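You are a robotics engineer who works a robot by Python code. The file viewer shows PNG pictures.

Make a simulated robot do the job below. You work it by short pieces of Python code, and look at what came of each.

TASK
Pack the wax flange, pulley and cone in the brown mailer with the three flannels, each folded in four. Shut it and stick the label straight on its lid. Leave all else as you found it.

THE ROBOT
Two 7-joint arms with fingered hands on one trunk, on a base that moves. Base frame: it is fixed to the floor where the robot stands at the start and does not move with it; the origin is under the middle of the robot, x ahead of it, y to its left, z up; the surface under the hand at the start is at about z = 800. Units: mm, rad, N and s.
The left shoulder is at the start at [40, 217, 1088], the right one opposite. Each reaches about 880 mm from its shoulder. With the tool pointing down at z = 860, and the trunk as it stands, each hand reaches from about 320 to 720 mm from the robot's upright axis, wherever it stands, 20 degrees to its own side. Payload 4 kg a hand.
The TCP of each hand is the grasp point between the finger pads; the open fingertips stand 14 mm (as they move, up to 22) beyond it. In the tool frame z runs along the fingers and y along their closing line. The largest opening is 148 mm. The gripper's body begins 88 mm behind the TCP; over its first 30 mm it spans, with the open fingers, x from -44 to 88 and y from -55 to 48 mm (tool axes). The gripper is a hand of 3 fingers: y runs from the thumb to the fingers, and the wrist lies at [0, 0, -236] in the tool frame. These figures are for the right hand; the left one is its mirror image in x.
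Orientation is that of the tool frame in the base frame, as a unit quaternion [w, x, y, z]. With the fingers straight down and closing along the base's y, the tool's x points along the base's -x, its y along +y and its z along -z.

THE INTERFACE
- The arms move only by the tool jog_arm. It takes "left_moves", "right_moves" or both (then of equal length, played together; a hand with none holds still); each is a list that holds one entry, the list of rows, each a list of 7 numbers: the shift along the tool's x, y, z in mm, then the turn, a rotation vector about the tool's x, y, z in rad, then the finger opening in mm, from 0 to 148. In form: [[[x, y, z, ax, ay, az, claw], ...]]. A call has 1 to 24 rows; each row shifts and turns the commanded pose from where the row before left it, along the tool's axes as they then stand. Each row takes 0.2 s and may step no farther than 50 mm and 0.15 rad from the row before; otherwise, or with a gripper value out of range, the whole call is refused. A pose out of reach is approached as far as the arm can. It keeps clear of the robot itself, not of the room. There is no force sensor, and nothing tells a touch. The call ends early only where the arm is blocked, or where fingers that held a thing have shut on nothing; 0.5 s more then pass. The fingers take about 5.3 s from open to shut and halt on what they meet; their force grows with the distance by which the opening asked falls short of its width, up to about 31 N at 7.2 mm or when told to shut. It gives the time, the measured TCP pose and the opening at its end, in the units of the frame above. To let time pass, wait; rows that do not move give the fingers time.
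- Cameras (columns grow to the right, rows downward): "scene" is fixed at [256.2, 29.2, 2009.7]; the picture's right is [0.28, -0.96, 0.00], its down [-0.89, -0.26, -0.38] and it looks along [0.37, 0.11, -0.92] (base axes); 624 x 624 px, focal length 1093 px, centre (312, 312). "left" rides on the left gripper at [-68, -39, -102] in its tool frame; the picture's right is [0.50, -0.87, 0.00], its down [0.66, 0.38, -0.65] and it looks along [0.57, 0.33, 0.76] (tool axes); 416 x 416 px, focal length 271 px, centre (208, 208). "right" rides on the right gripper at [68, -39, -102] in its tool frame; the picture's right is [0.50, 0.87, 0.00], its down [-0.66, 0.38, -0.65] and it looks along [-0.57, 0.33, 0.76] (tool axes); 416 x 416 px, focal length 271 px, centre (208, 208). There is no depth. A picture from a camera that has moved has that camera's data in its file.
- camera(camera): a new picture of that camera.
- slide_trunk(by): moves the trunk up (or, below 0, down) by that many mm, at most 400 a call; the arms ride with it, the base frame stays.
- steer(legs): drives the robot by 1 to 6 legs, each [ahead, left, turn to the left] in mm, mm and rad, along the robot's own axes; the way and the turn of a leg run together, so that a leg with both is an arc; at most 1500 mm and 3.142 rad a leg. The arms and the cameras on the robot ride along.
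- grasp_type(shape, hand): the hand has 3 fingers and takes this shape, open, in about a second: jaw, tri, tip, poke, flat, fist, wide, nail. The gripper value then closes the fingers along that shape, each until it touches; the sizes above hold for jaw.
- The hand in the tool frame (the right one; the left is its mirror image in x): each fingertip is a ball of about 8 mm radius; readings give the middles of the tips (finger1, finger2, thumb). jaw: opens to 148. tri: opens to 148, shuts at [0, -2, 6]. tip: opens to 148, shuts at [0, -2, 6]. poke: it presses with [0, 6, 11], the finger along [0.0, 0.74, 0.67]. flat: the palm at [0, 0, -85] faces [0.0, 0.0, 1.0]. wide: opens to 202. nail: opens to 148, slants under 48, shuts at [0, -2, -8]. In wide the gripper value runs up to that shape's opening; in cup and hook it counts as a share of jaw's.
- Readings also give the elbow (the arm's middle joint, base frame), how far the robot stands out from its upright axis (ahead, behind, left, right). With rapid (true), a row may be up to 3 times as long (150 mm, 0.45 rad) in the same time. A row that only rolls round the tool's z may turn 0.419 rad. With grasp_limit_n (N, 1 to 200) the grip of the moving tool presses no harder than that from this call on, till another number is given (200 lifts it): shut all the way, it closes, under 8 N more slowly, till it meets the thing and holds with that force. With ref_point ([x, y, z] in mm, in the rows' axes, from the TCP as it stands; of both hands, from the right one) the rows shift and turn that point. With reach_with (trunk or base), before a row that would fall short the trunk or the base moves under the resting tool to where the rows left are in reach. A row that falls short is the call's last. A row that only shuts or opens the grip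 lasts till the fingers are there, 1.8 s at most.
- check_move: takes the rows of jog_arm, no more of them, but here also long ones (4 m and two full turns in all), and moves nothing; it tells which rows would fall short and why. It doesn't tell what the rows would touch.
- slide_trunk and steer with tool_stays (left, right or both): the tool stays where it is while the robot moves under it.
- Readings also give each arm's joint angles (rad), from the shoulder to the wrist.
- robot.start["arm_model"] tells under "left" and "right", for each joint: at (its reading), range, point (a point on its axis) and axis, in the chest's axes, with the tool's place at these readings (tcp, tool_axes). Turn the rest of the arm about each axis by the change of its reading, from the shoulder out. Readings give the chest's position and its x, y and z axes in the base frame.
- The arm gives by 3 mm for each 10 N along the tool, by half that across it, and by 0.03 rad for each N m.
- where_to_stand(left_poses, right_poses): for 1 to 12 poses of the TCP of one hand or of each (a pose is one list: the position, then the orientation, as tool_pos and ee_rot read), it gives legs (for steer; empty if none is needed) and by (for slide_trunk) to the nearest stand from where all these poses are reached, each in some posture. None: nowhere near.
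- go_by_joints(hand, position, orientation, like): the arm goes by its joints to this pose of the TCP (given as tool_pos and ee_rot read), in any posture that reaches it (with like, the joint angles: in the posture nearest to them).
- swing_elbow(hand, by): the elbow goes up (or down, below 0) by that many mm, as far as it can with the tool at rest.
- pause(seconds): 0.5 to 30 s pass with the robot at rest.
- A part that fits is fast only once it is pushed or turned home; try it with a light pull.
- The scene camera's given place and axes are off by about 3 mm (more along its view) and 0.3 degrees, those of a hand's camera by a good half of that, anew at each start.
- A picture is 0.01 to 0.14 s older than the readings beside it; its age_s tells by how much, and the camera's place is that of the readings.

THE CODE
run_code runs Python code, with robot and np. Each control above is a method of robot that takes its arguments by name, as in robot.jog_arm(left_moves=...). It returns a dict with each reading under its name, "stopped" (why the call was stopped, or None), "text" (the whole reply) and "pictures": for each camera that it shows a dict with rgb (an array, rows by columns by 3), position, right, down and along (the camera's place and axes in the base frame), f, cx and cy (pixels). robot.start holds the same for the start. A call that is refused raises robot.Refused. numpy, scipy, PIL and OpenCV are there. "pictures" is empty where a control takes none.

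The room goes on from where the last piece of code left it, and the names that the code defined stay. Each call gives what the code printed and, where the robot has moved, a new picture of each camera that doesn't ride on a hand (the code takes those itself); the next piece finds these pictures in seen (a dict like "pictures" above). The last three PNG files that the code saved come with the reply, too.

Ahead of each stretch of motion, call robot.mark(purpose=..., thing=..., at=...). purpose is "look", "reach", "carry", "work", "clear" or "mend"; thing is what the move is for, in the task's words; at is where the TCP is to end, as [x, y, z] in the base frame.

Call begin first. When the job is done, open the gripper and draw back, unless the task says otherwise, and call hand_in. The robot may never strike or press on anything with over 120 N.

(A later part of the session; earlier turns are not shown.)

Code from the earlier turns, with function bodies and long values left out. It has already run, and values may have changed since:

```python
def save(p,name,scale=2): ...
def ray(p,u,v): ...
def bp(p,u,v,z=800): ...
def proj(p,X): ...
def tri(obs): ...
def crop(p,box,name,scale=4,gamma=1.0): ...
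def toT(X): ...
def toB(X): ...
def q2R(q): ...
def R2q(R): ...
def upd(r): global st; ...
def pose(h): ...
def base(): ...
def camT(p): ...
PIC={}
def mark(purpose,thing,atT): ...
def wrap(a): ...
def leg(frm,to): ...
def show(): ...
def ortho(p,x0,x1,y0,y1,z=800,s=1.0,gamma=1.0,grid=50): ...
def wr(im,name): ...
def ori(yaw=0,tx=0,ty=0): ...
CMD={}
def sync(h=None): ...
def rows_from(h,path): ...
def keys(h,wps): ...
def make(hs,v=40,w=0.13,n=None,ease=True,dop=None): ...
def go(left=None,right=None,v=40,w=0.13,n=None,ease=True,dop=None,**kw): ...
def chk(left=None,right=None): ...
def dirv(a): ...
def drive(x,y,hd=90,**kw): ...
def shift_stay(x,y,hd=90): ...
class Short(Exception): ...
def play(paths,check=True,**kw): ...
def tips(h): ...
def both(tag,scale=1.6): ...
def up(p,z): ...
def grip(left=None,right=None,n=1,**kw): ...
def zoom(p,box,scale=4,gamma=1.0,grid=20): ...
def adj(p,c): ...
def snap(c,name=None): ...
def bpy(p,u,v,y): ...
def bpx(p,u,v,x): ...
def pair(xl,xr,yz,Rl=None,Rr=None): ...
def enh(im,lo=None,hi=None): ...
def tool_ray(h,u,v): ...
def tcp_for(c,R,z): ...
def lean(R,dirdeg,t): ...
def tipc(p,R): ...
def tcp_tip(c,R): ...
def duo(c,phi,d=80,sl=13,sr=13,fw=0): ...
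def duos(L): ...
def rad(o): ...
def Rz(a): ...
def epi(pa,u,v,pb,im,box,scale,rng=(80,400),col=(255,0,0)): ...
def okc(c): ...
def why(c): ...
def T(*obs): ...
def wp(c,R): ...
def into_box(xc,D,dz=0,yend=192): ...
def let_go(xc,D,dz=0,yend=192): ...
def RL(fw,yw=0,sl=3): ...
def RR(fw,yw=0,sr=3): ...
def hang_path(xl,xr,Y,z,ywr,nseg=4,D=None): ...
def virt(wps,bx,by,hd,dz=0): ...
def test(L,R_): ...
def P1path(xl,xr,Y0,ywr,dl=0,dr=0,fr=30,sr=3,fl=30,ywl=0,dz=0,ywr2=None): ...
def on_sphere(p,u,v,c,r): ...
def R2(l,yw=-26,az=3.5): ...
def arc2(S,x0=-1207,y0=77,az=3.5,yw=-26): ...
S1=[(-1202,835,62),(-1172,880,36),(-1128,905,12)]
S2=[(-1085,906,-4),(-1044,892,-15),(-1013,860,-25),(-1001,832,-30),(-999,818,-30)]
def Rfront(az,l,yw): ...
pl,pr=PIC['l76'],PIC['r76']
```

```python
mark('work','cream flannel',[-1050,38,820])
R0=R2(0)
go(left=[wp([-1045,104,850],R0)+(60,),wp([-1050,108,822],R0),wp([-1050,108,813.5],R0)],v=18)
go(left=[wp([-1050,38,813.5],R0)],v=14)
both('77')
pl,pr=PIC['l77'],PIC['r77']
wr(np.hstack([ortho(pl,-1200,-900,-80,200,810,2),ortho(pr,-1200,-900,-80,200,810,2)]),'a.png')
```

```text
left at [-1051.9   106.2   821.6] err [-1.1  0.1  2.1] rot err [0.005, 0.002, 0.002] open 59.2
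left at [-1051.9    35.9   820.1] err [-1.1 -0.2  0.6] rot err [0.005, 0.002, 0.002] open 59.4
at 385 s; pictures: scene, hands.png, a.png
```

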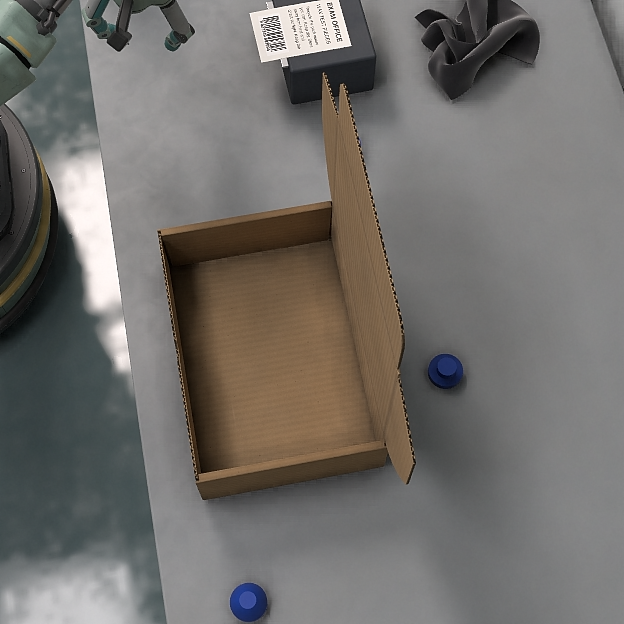

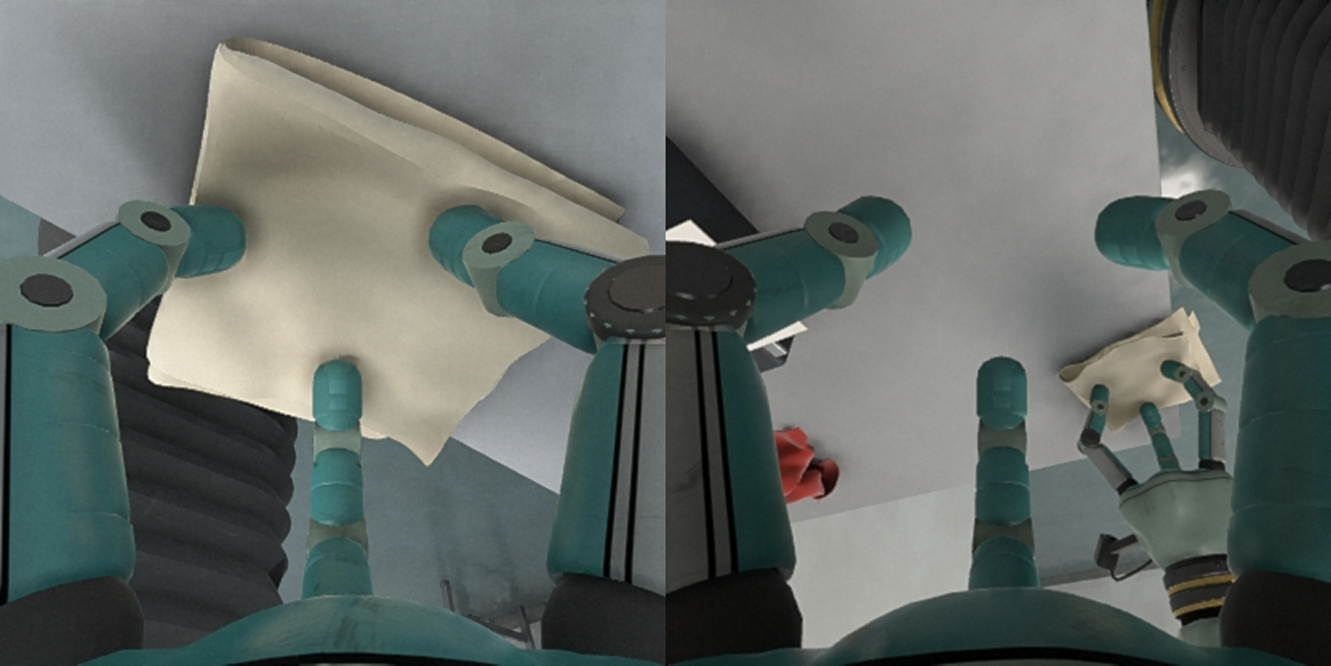

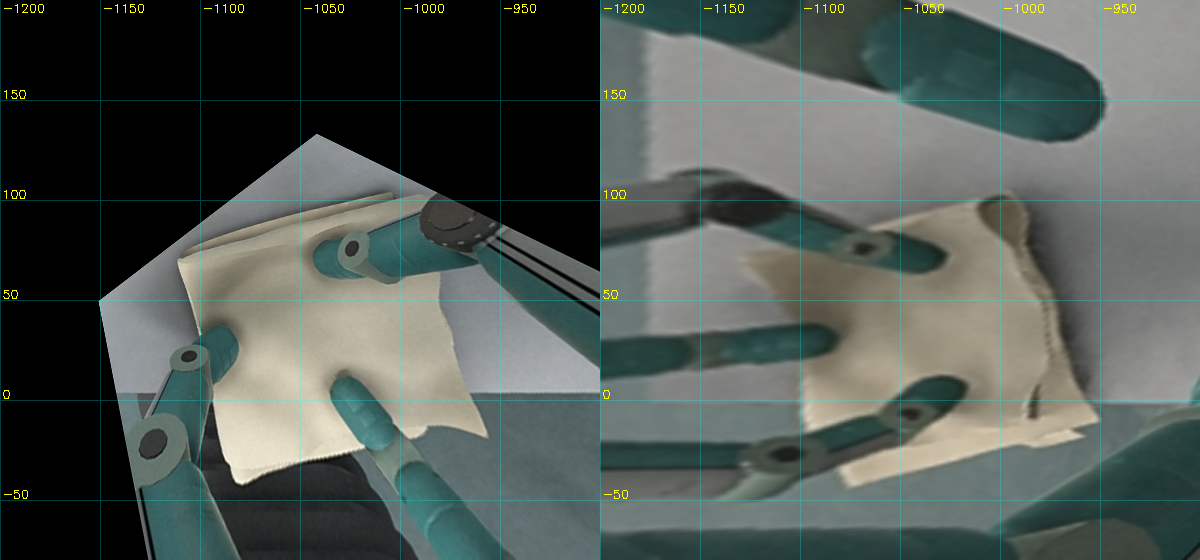

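```python
R0=R2(0); R0b=R2(0,az=-4.5)
go(left=[wp([-1050,37,811.5],R0),wp([-1050,23,811.5],R0b)],v=6)
both('78')
pl,pr=PIC['l78'],PIC['r78']
wr(np.hstack([ortho(pl,-1200,-900,-80,200,810,2),ortho(pr,-1200,-900,-80,200,810,2)]),'a.png')
for az in (95,):
  for dz in (0,80,140):
   for yw in (-30,):
    R_=Rfront(az,72,yw)
    W=[wp([-1050,10,860],Rfront(20,8,-30)),wp([-1035,-50,860],Rfront(az*0.7,45,yw)),wp([-1028,-62,803],R_),wp([-1030,-5,803],R_)]
    b=base(); print(az,dz,yw,test(virt(W,b[0],b[1],np.degrees(b[2]),dz),None))
```

```text
left at [-1051.7    21.8   818.3] err [-0.7  0.5  0.8] rot err [0.001, 0.006, -0.002] open 60.2
95 0 -30 (False, [('left ', 'row 2, 3, 4 (row 2: joint 4 at its end (1 is at the shoulder); short b')])
95 80 -30 (False, [('left ', "row 3, 4 (row 3: the arm would meet the robot's body; short by 19.0 mm")])
95 140 -30 (False, [('left ', "row 3, 4 (row 3: the arm would meet the robot's body; short by 40.0 mm")])
at 386 s; pictures: scene, hands.png, a.png
```

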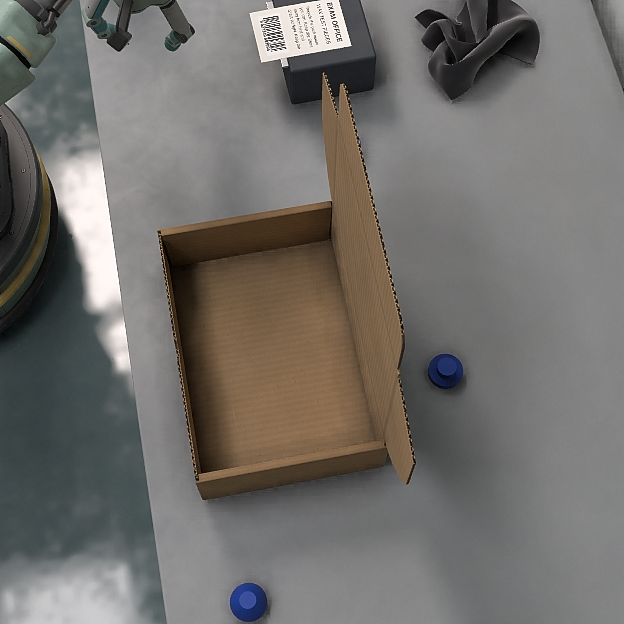

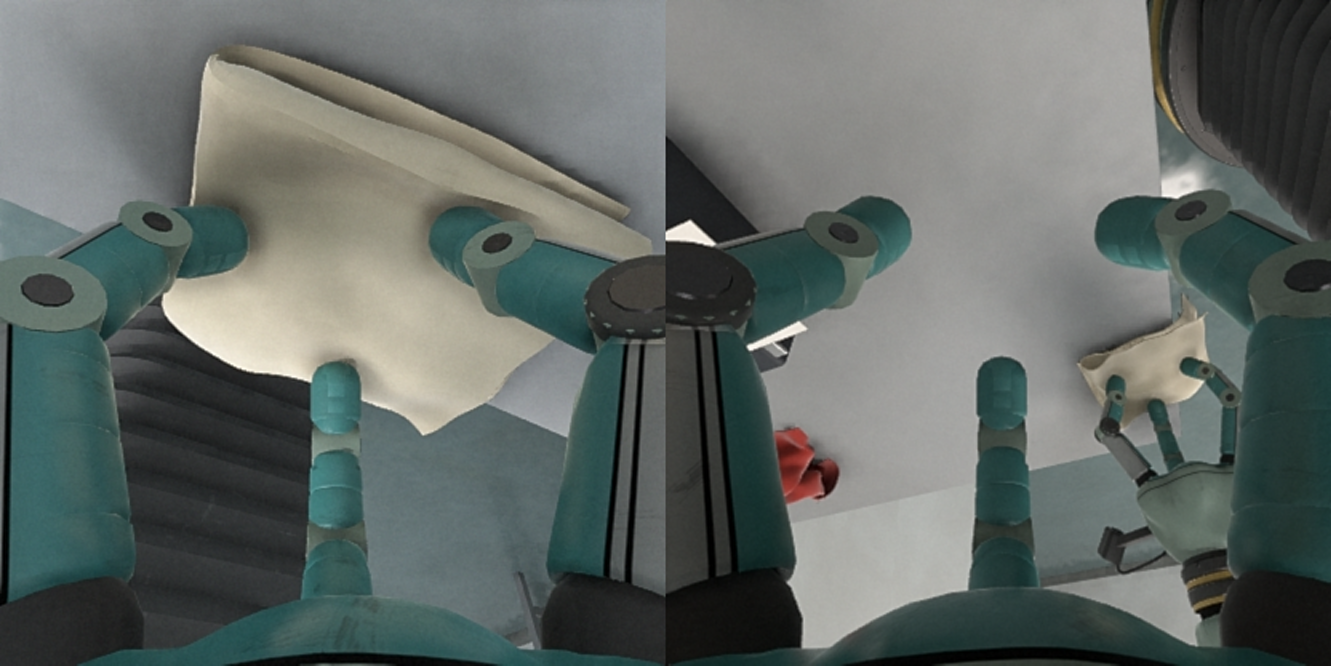

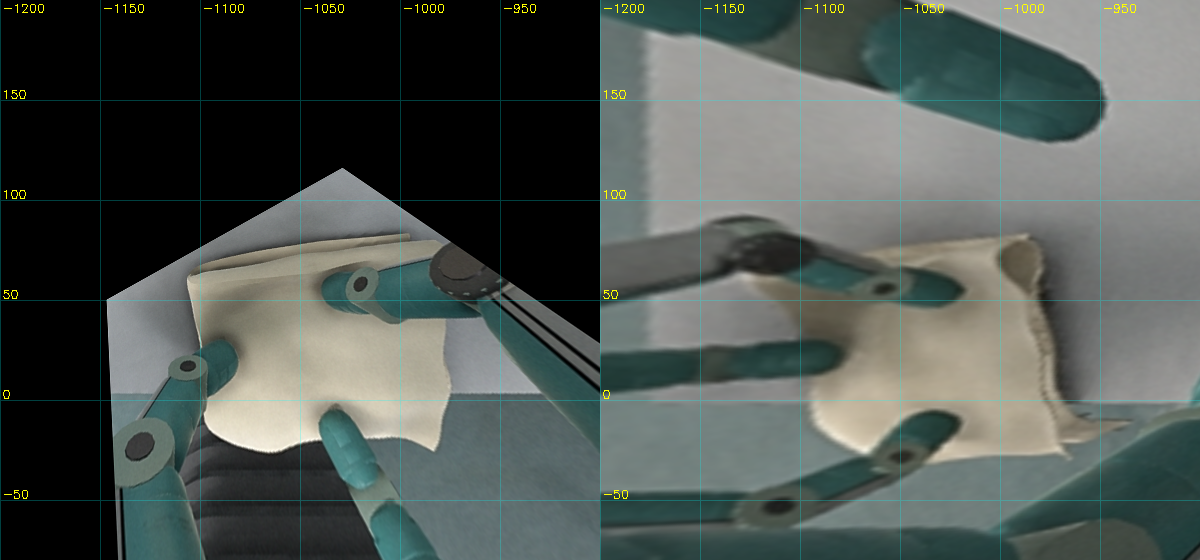

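```python
b=base()
for az in (95,105,115):
  for l in (72,60):
   for yw in (30,-30,-90):
    R_=Rfront(az,l,yw)
    d=dirv(az)
    W=[wp([-900,0,920],Rfront(az,25,yw-60*0)),wp(np.array([-1020,-12,850])-d*55,Rfront(az,l-15,yw)),wp(np.array([-1020,-12,803])-d*45,R_),wp([-1020,-5,803],R_)]
    print(az,l,yw,test(None,W))
```

```text
95 72 30 (False, [('right', 'row 2, 3, 4 (row 2: joint 4 at its end (1 is at the shoulder); short b')])
95 72 -30 (False, [('right', 'row 2, 3, 4 (row 2: joint 4, 5 at its end (1 is at the shoulder); shor')])
95 72 -90 (False, [('right', 'row 2, 3, 4 (row 2: joint 4, 5 at its end (1 is at the shoulder); shor')])
95 60 30 (False, [('right', "row 3, 4 (row 3: the arm would meet the robot's body; short by 41.0 mm")])
95 60 -30 (False, [('right', "row 3, 4 (row 3: the arm would meet the robot's body; short by 42.0 mm")])
95 60 -90 (False, [('right', "row 3, 4 (row 3: the arm would meet the robot's body; short by 42.0 mm")])
105 72 30 (False, [('right', 'row 1, 2, 3, 4 (row 1: joint 5, 7 at its end (1 is at the shoulder); s')])
105 72 -30 (False, [('right', 'row 2, 3, 4 (row 2: joint 4 at its end (1 is at the shoulder); short b')])
105 72 -90 (False, [('right', 'row 2, 3, 4 (row 2: joint 4 at its end (1 is at the shoulder); short b')])
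105 60 30 (False, [('right', 'row 1, 2, 3, 4 (row 1: joint 5, 7 at its end (1 is at the shoulder); s')])
105 60 -30 (False, [('right', 'row 2, 3, 4 (row 2: joint 4 at its end (1 is at the shoulder); short b')])
105 60 -90 (False, [('right', 'row 2, 3, 4 (row 2: joint 4, 5 at its end (1 is at the shoulder); shor')])
115 72 30 (False, [('right', 'row 1, 2, 3, 4 (row 1: joint 5, 7 at its end (1 is at the shoulder); s')])
115 72 -30 (False, [('right', 'row 2, 3, 4 (row 2: joint 4 at its end (1 is at the shoulder); short b')])
115 72 -90 (False, [('right', 'row 2, 3, 4 (row 2: joint 4 at its end (1 is at the shoulder); short b')])
115 60 30 (False, [('right', 'row 1, 2, 3, 4 (row 1: joint 5, 7 at its end (1 is at the shoulder); s')])
115 60 -30 (False, [('right', 'row 2, 3, 4 (row 2: joint 4 at its end (1 is at the shoulder); short b')])
115 60 -90 (False, [('right', 'row 2, 3, 4 (row 2: joint 4 at its end (1 is at the shoulder); short b')])
at 386 s; pictures: scene
```

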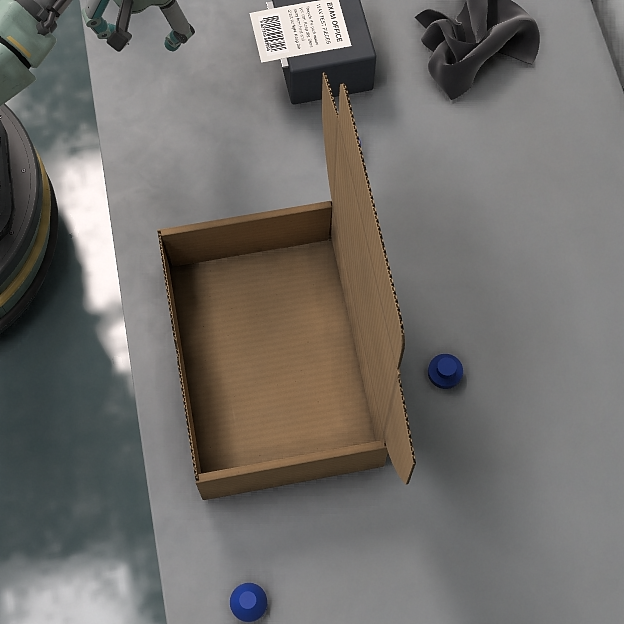

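```python
mark('clear','cream flannel',[-1050,22,870])
go(left=[wp([-1050,24,822],R0b)],v=5)
both('79')
for bx,by in [(-900,-600),(-950,-620),(-850,-600),(-900,-650)]:
    R_=Rfront(95,76,-26)
    W=[wp(np.array([-1050+bx+1019,24+by+452,880]),R0b),wp([-1015,-90,850],Rfront(70,50,-26)),wp([-1022,-70,795],R_),wp([-1028,-3,800],R_),wp([-1028,-10,900],Rfront(80,55,-26))]
    print(bx,by,test(virt(W,bx,by,90),None))
```

```text
left at [-1051.3    23.1   827.6] err [-0.3  0.8 -0.4] rot err [0.0, 0.004, -0.004] open 59.4
-900 -600 (True, [])
-950 -620 (True, [])
-850 -600 (True, [])
-900 -650 (True, [])
at 387 s; pictures: scene, hands.png
```

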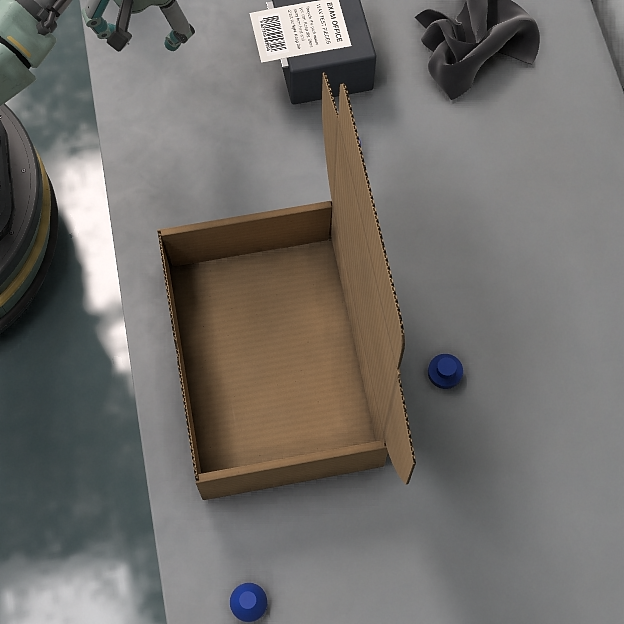

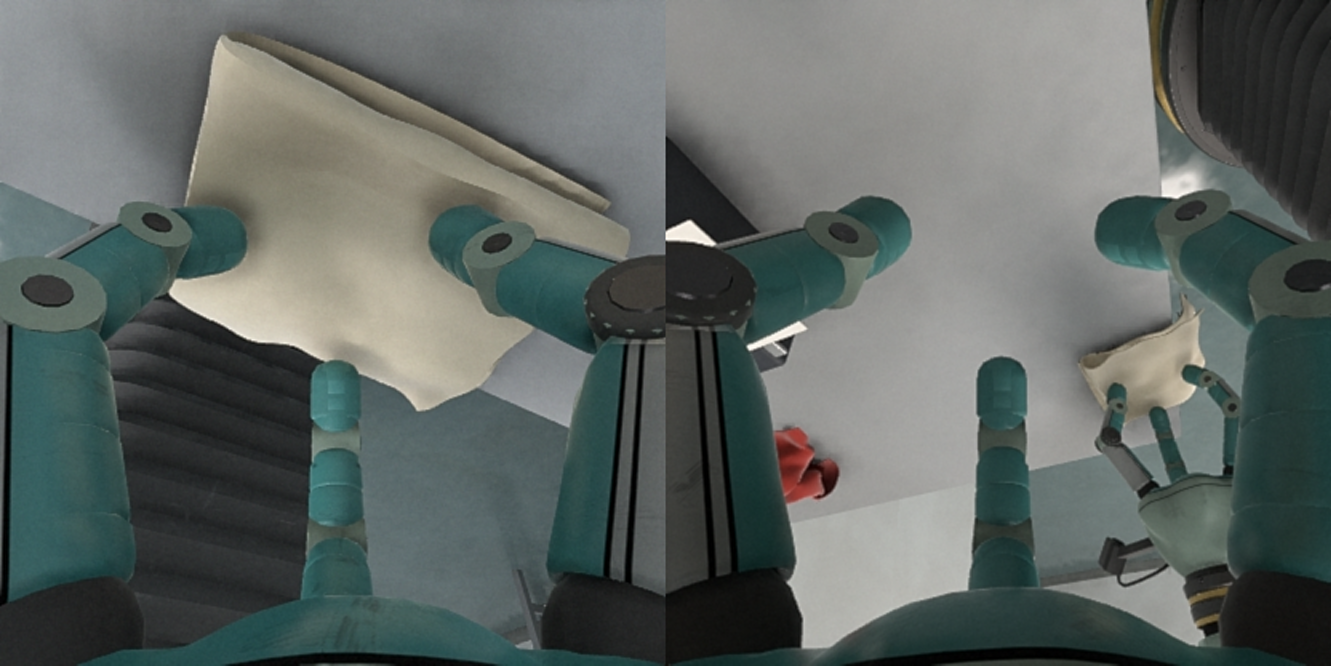

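```python
go(left=[wp([-1050,22,875],R0b)],v=25)
mark('reach','cream flannel',[-1028,-10,803])
drive(-960,-610,90)
R_=Rfront(95,76,-26)
go(left=[wp([-1005,-110,840],Rfront(65,50,-26))+(64,),wp([-1022,-80,792],R_)+(70,)],v=25,w=0.14)
show(); both('80')
```

```text
left at [-1051.     20.8   881.2] err [0.  0.5 0.2] rot err [0.002, 0.004, -0.002] open 59.4
left at [-1020.6   -84.8   792.2] err [-0.9  1.1 -0.4] rot err [-0.001, 0.003, -0.005] open 69.0
t 394.1 base [-956. -610.] 90.3 chest z 1086.6
left [-1020.6   -84.8   792.2] y [ 0.9  -0.03 -0.43] z [-0.08  0.97 -0.24] open 69.0 jaw q [0.798, 0.377, -1.541, 2.07, 0.223, -2.161, 0.23] elb [-1281.  -320.   843.]
right [-695.9  -72.7  956. ] y [-0.75 -0.65  0.12] z [-0.13 -0.02 -0.99] open 59.2 jaw q [1.716, 0.785, -1.464, 1.506, -2.091, 2.114, 0.901] elb [-505. -292. 1131.]
at 394 s; pictures: scene, hands.png
```

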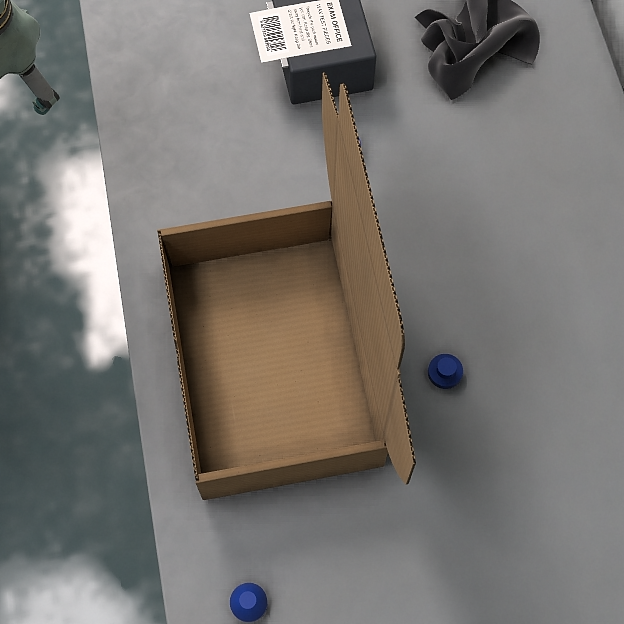

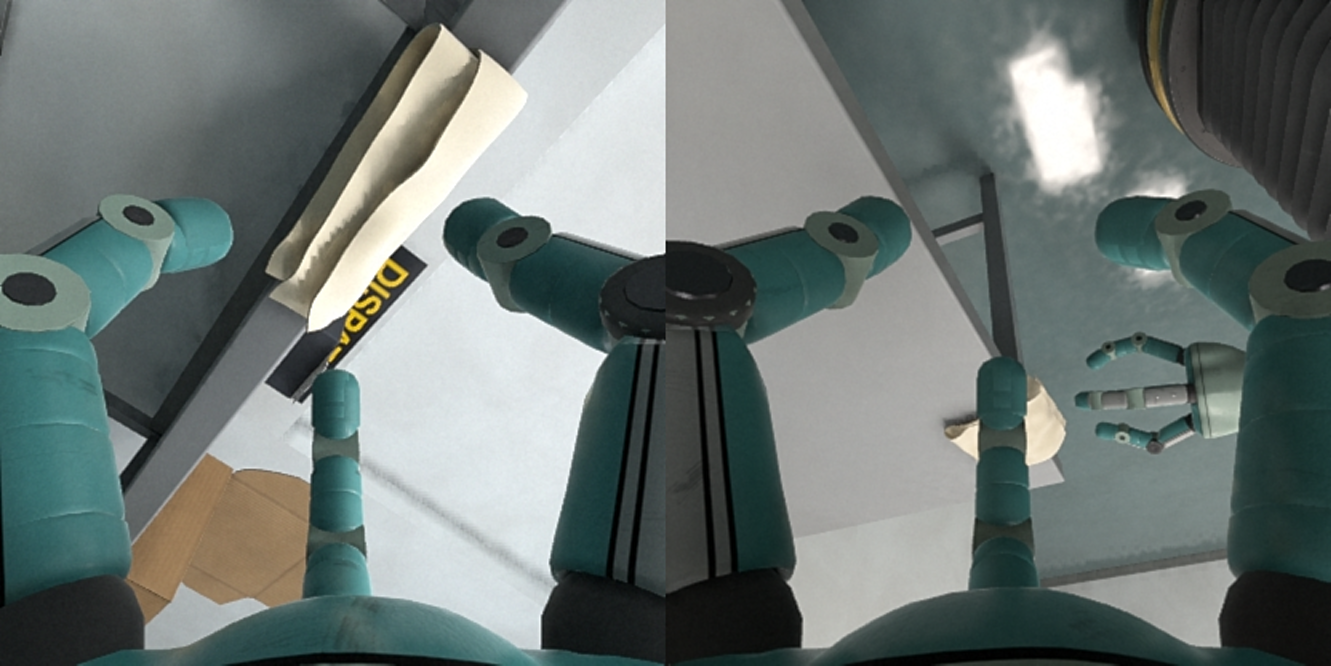

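```python
pl,pr=PIC['l80'],PIC['r80']
wr(zoom(pl,[150,5,340,220],5,1.0,10),'a.png')
wr(zoom(pr,[165,215,275,305],8,1.0,10),'b.png')
print(pl['position'],pr['position'])
for nm,uv in [('outer low edge',(214,115)),('mid edge',(225,105)),('top edge',(250,115)),('tbl top',(320,45)),('tbl bot',(290,10)),('tbl top2',(175,245)),('tbl bot2',(150,225))]:
    print(nm,[np.round(bpy(pl,*uv,y)).tolist() for y in (-3,-12,-22,-32)])
```

```text
[-1075.44  -200.07   773.85] [-611.16  -95.5  1047.01]
outer low edge [[-1031.0, -3.0, 772.0], [-1033.0, -12.0, 772.0], [-1035.0, -22.0, 772.0], [-1038.0, -32.0, 772.0]]
mid edge [[-1041.0, -3.0, 774.0], [-1043.0, -12.0, 774.0], [-1044.0, -22.0, 774.0], [-1046.0, -32.0, 774.0]]
top edge [[-1046.0, -3.0, 792.0], [-1048.0, -12.0, 791.0], [-1049.0, -22.0, 790.0], [-1050.0, -32.0, 789.0]]
tbl top [[-1102.0, -3.0, 799.0], [-1101.0, -12.0, 798.0], [-1099.0, -22.0, 797.0], [-1098.0, -32.0, 796.0]]
tbl bot [[-1105.0, -3.0, 773.0], [-1103.0, -12.0, 773.0], [-1102.0, -22.0, 773.0], [-1100.0, -32.0, 773.0]]
tbl top2 [[-915.0, -3.0, 811.0], [-922.0, -12.0, 809.0], [-930.0, -22.0, 807.0], [-938.0, -32.0, 805.0]]
tbl bot2 [[-918.0, -3.0, 781.0], [-925.0, -12.0, 781.0], [-933.0, -22.0, 781.0], [-941.0, -32.0, 780.0]]
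at 394 s; pictures: a.png, b.png
```

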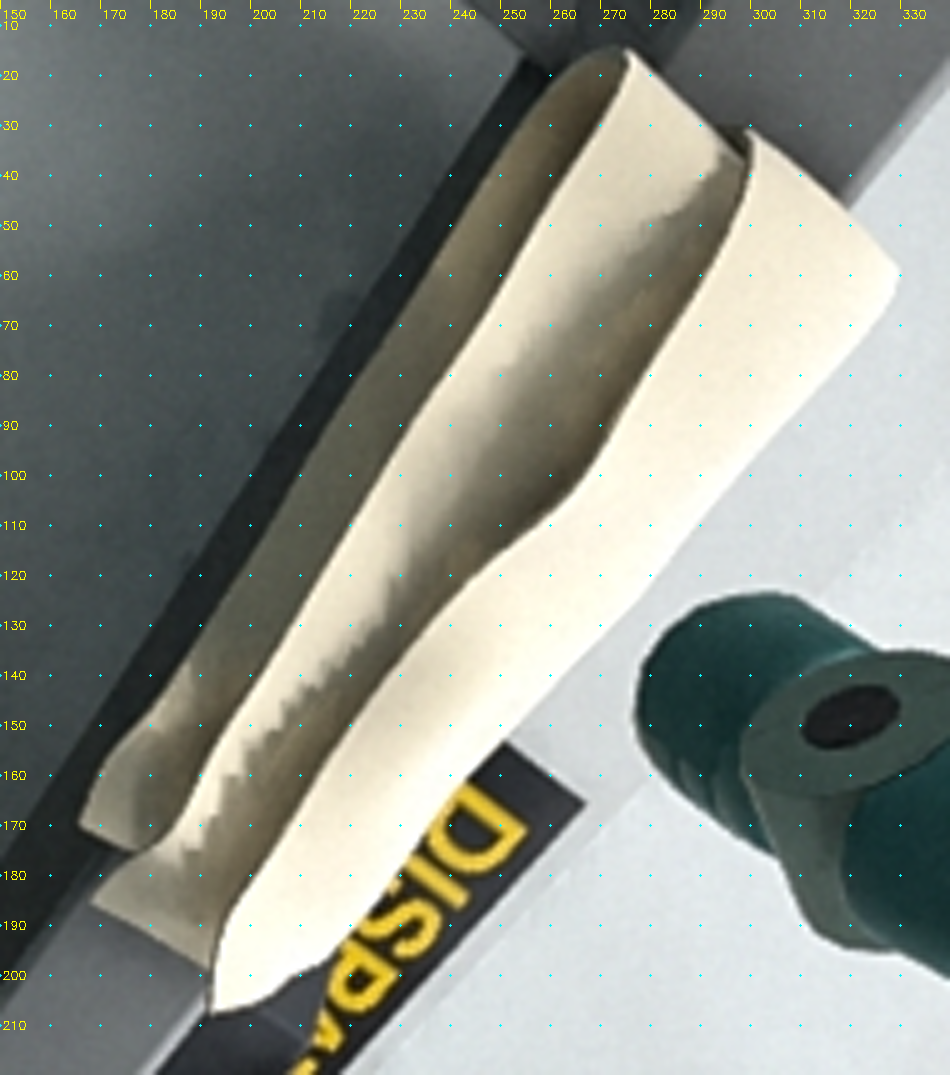

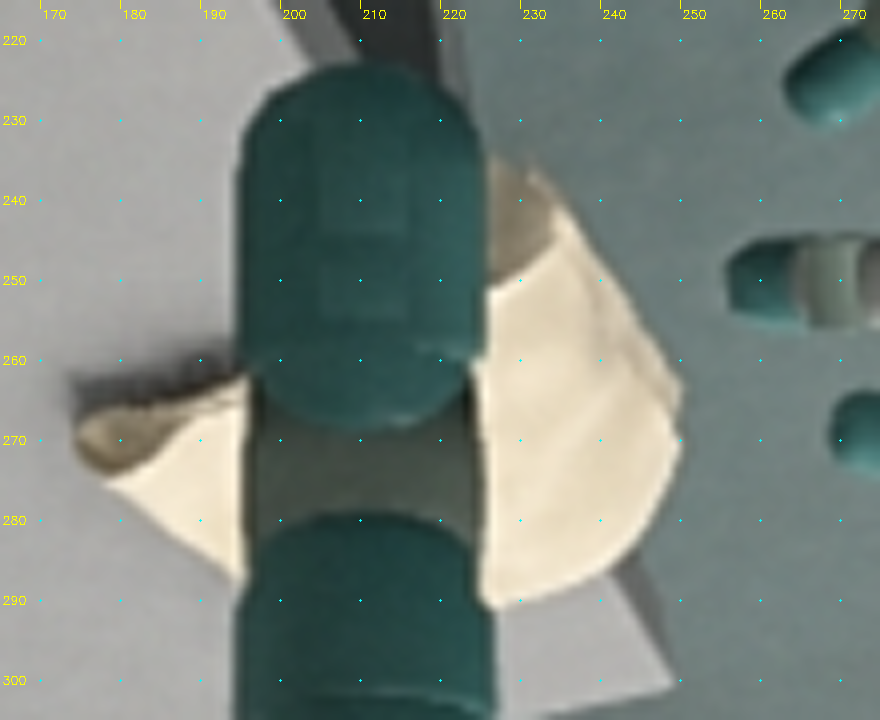

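```python
print(bp(pr,249.5,301,800),bp(pr,204,222,800),bp(pr,73,0,800))
def hook(low,o,R,l):
    d=np.array([R[0,2],R[1,2],0]); d/=np.linalg.norm(d)
    return wp(np.array(low,float)+(o+14)/2*(np.cos(np.radians(l))*d+np.array([0,0,np.sin(np.radians(l))])),R)+(o,)
R_=Rfront(95,76,-28)
W=[hook([-1033,-40,751],84,R_,76),hook([-1035,-8,752],84,R_,76),hook([-1035,-13.5,767],70,R_,76),hook([-1035,-13.5,790],28,R_,76)]
print(test(W,None))
```

```text
[-1197.69    -4.83   800.  ] [-897.74   -6.42  800.  ] [-624.86   -5.8   800.  ]
(True, [])
at 394 s; pictures: scene
```

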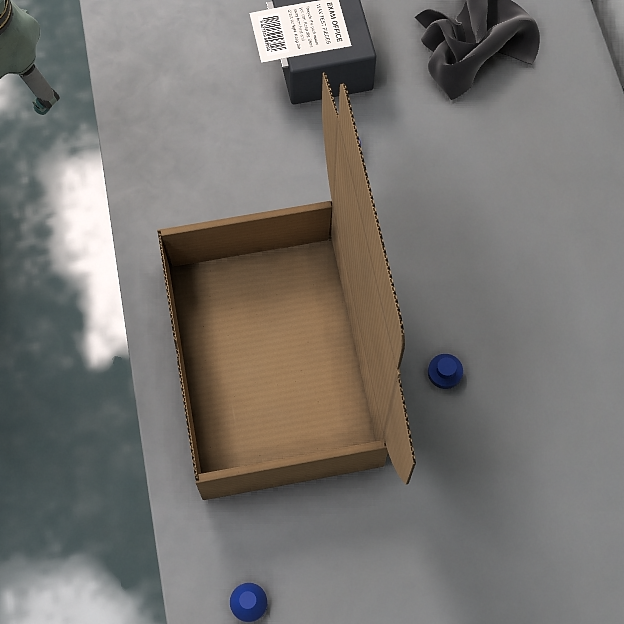

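```python
W=[hook([-1033,-42,751],84,R_,76),hook([-1035,-10,752],84,R_,76),hook([-1035,-15.5,767],70,R_,76),hook([-1035,-16,788],30,R_,76)]
go(left=W,v=12,dop=9)
both('81'); print(tips('left'))
```

```text
left at [-1033.5   -15.    809.2] err [-0.3  1.6 -0.7] rot err [-0.005, -0.003, 0.003] open 30.4
[[-1032.96   -14.05   785.88]
 [-1016.26    -5.1    819.42]
 [-1054.8     -8.47   817.82]]
at 398 s; pictures: scene, hands.png
```

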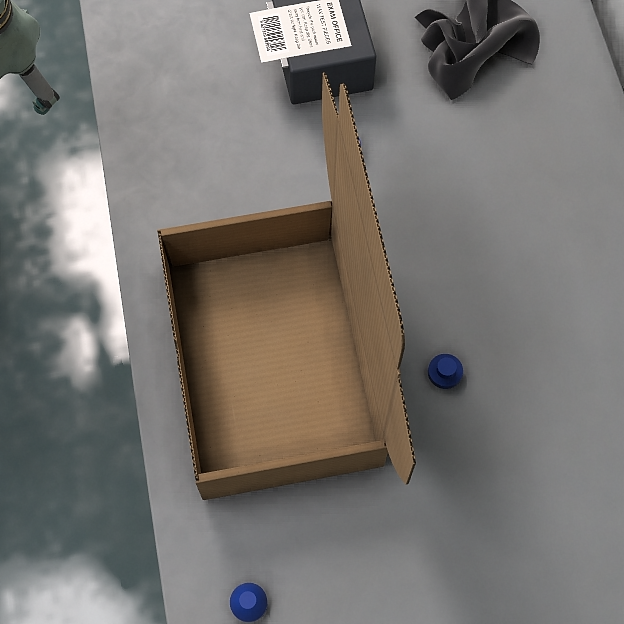

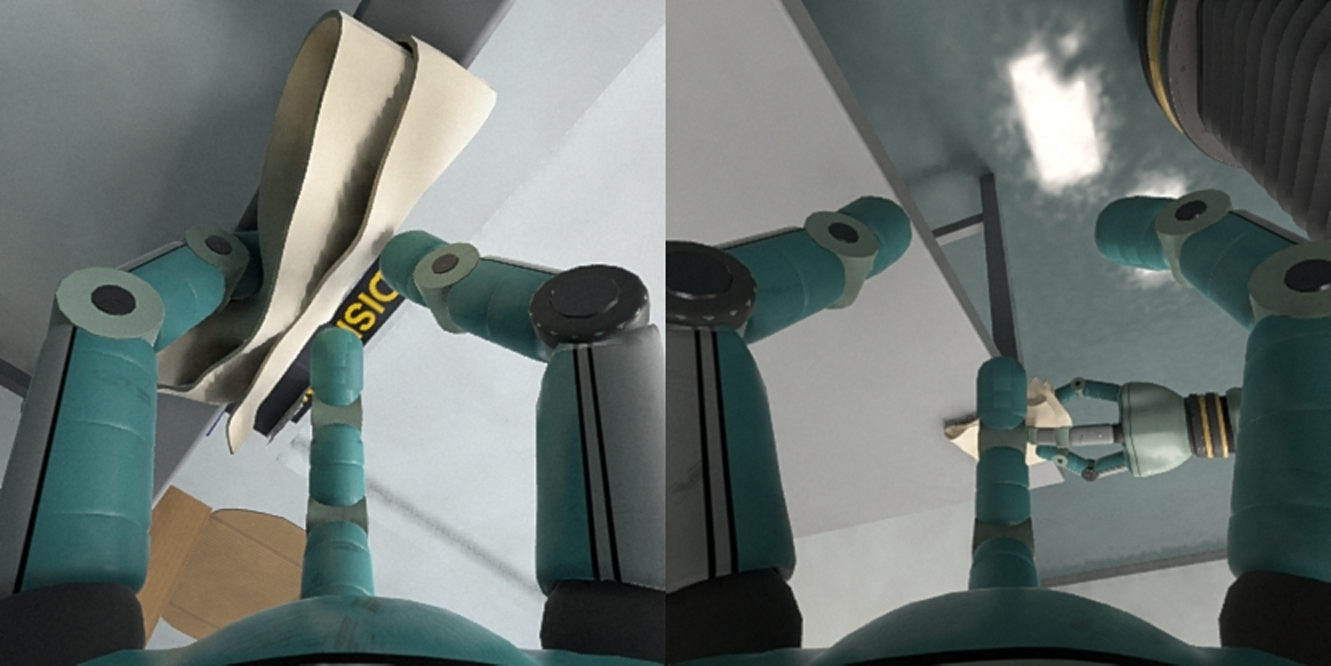

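```python
grip(left=0); print(tips('left'))
mark('carry','cream flannel',[-1035,10,900])
go(left=[wp([-1035,-10,835],Rfront(95,70,-28)),wp([-1035,5,880],Rfront(92,58,-28))],v=16)
both('82')
```

```text
left at [-1033.9   -17.8   809. ] err [-0.8 -1.2 -0.9] rot err [-0.007, -0.001, -0.004] open 0.0
[[-1033.24   -13.93   794.38]
 [-1030.02   -10.7    810.3 ]
 [-1039.44   -10.42   809.2 ]]
left at [-1033.3     0.9   881.8] err [-0.3  1.4 -0.6] rot err [0.003, 0.001, -0.004] open 0.0
at 402 s; pictures: scene, hands.png
```

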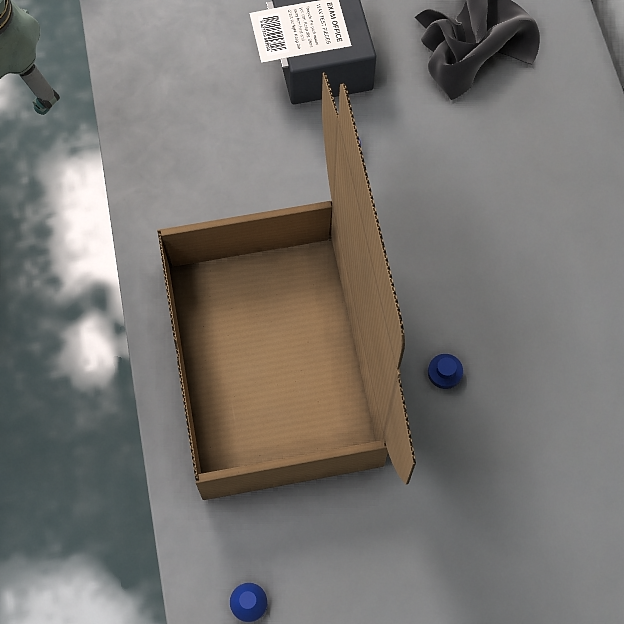

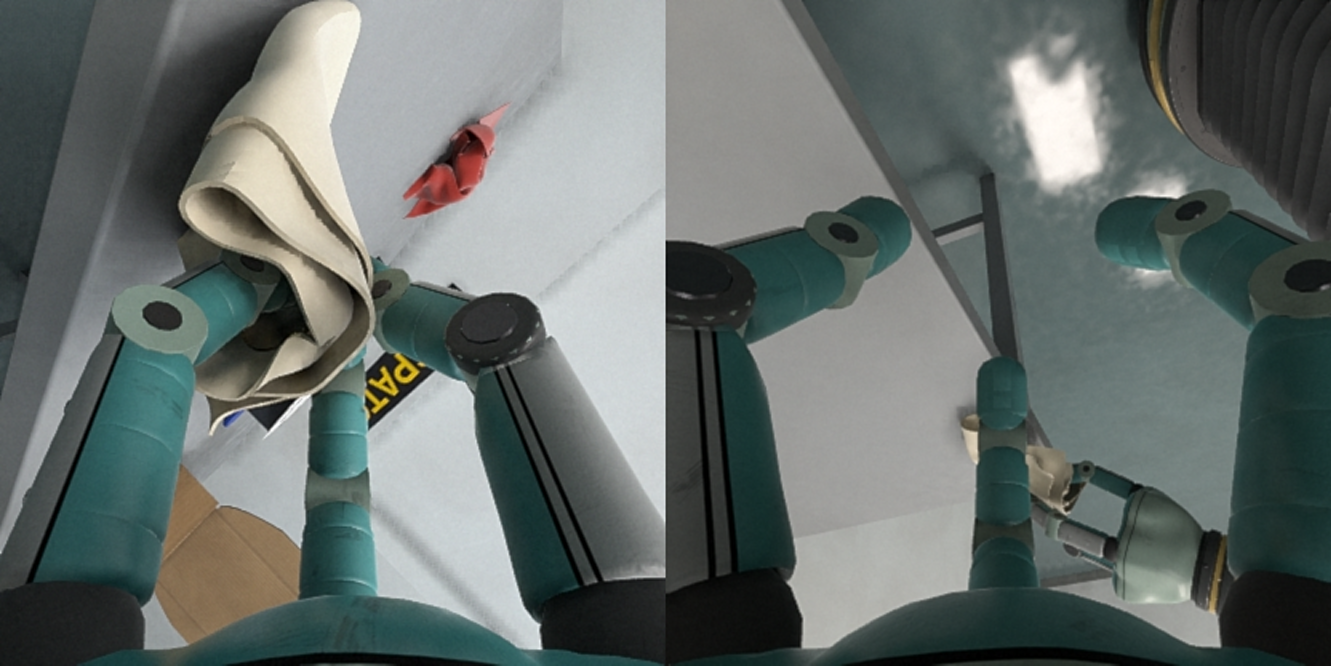

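```python
pl,pr=PIC['l82'],PIC['r82']
wr(zoom(pl,[90,0,260,290],4,0.6,20),'a.png')
wr(zoom(pr,[170,245,290,335],8,0.8,10),'b.png')
```

```text
at 402 s; pictures: a.png, b.png
```

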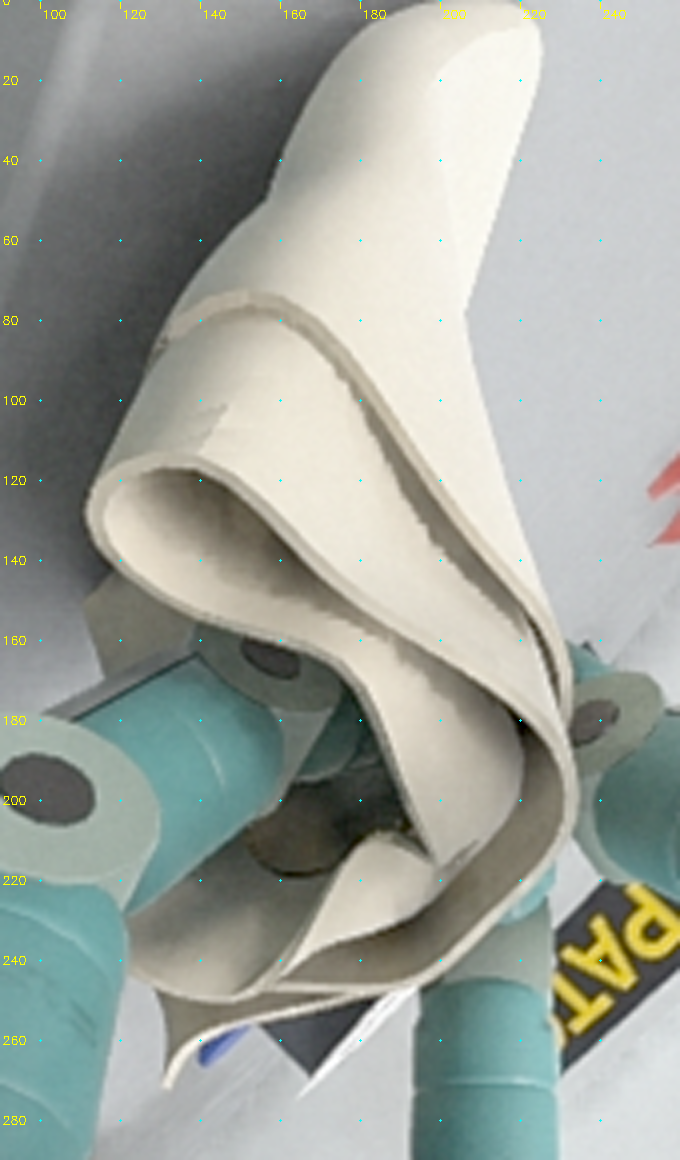

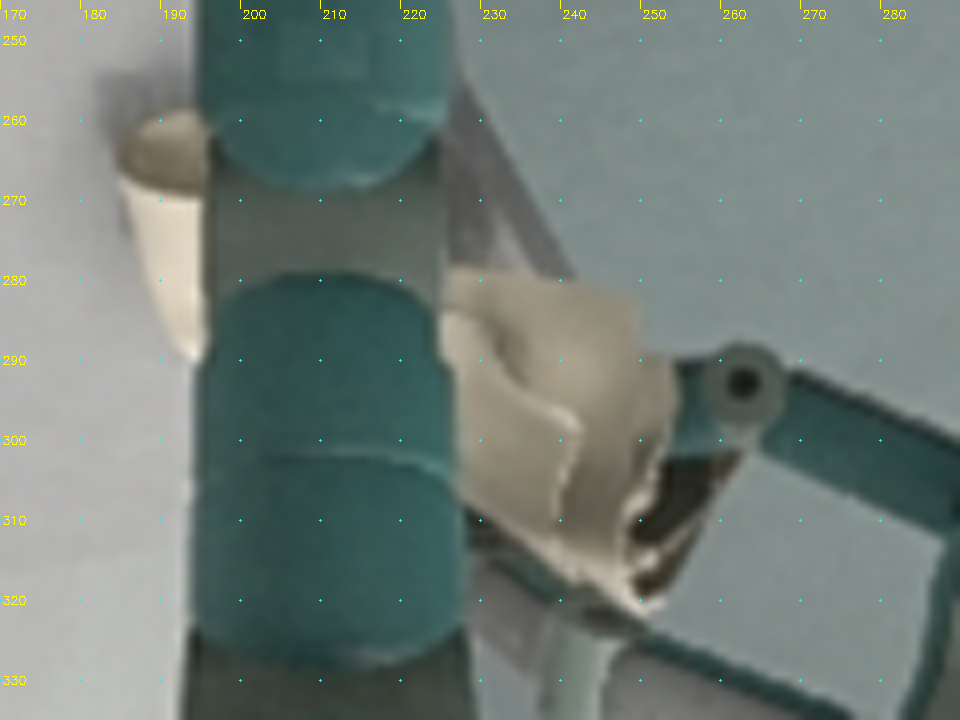

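```python
mark('carry','cream flannel',[-340,150,825])
go(left=[wp([-1020,0,950],Rfront(65,48,-28)),wp([-975,-50,1020],Rfront(10,40,-28))],v=30)
both('83')
drive(-340,-410,90); show()
both('84')
```

```text
left at [-980.1  -51.1 1023.3] err [-0.9  1.5 -0.7] rot err [0.002, -0.004, -0.004] open 0.0
t 409.6 base [-355. -419.] 89.3 chest z 1086.1
left [-366.5  142.5 1023.2] y [-0.22 -0.93 -0.3 ] z [ 0.64  0.1  -0.76] open 0.0 jaw q [1.508, 0.494, -1.061, 1.55, 2.243, -1.66, -1.902] elb [-716.  -38. 1081.]
right [-83.2 115.3 955.6] y [-0.77 -0.63  0.12] z [-0.13 -0.02 -0.99] open 59.2 jaw q [1.717, 0.787, -1.464, 1.508, -2.091, 2.115, 0.901] elb [ 104. -109. 1131.]
at 410 s; pictures: scene, hands.png
```

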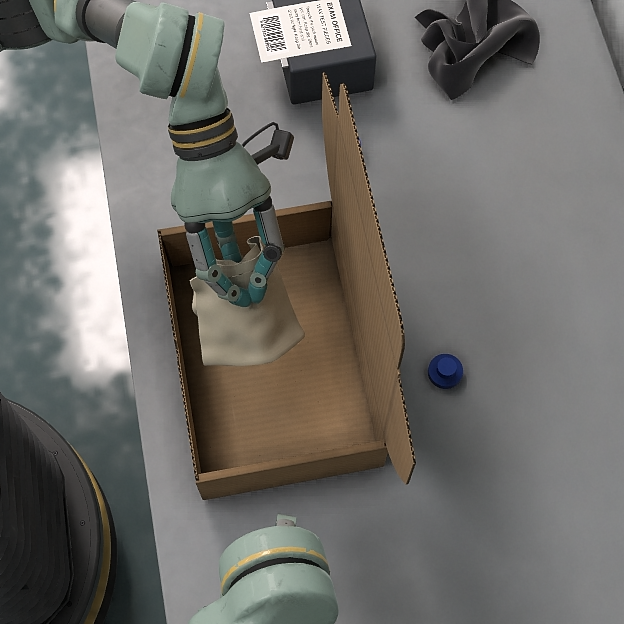

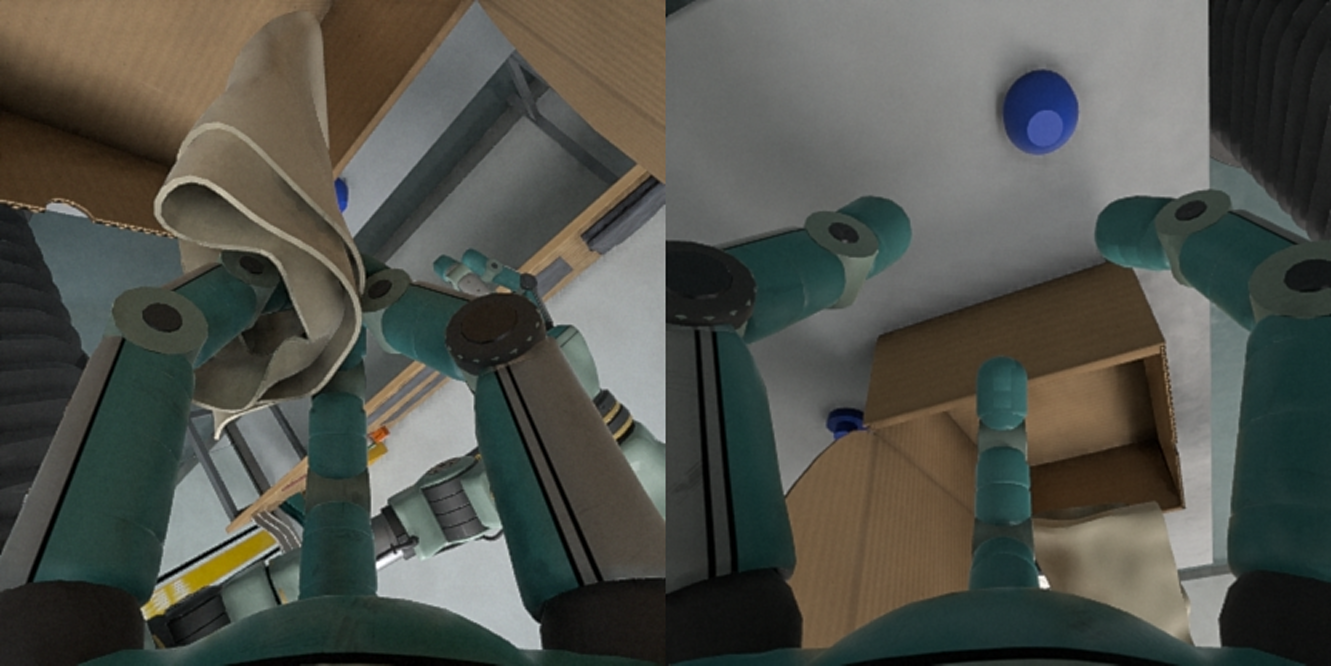

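```python
ps=snap('scene','s84'); pl,pr=PIC['l84'],PIC['r84']
T((ps,203,364),(pr,308,315)); T((ps,304,338),(pl,203,3)); T((ps,264,364),(pr,250,326))
print(tipc(*pose('left')))
wr(zoom(ps,[170,220,330,390],5,0.8,20),'a.png')
```

```text
[-329.   85.  938.] err 0.2 from left 110
[-342.  196.  925.] err 4.5 from left 114
[-315.  148.  942.] err 1.6 from left 96
[-362.23  144.92 1019.22]
at 410 s; pictures: a.png
```

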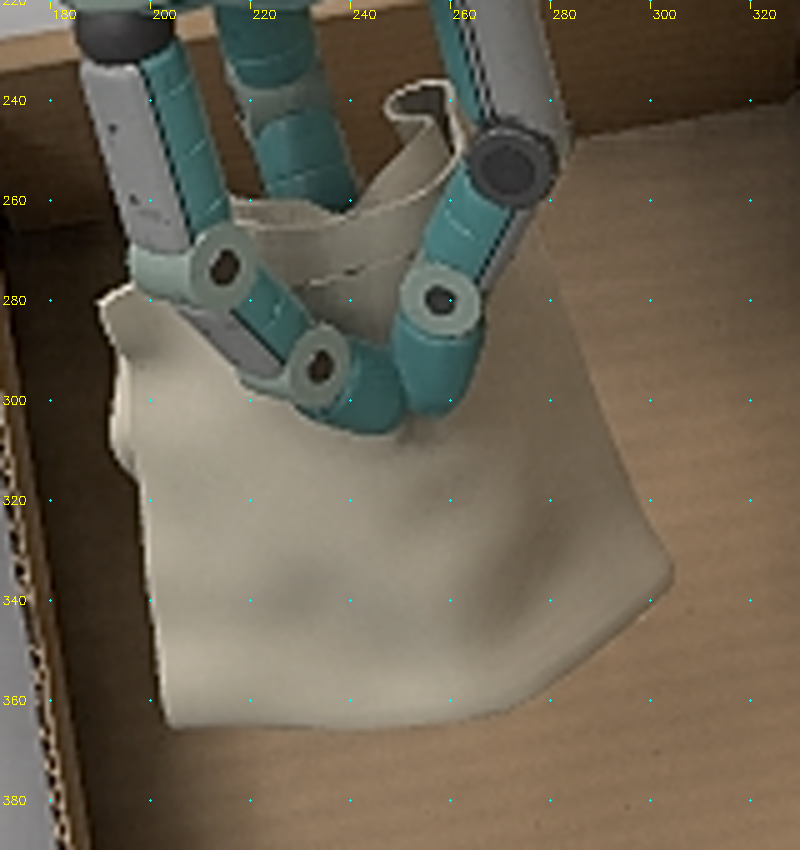

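```python
def campos(w_,h='left'): return w_[0]+w_[1]@np.array([-68 if h=='left' else 68,-39,-102.])
W=[wp([-315,150,965],Rfront(4,42,-28)),wp([-290,151,900],Rfront(3,44,-28)),wp([-318,151,858],Rfront(3,42,-28)),wp([-340,151,824],Rfront(3,36,-28))]
print([np.round(campos(w_)).tolist() for w_ in W])
go(left=W,v=20)
both('85')
```

```text
[[-423.0, 207.0, 1017.0], [-399.0, 210.0, 948.0], [-425.0, 210.0, 910.0], [-441.0, 210.0, 886.0]]
left at [-344.6  148.4  828.6] err [-0.4 -0.6  0.3] rot err [-0.003, -0.004, 0.001] open 0.0
at 413 s; pictures: scene, hands.png
```

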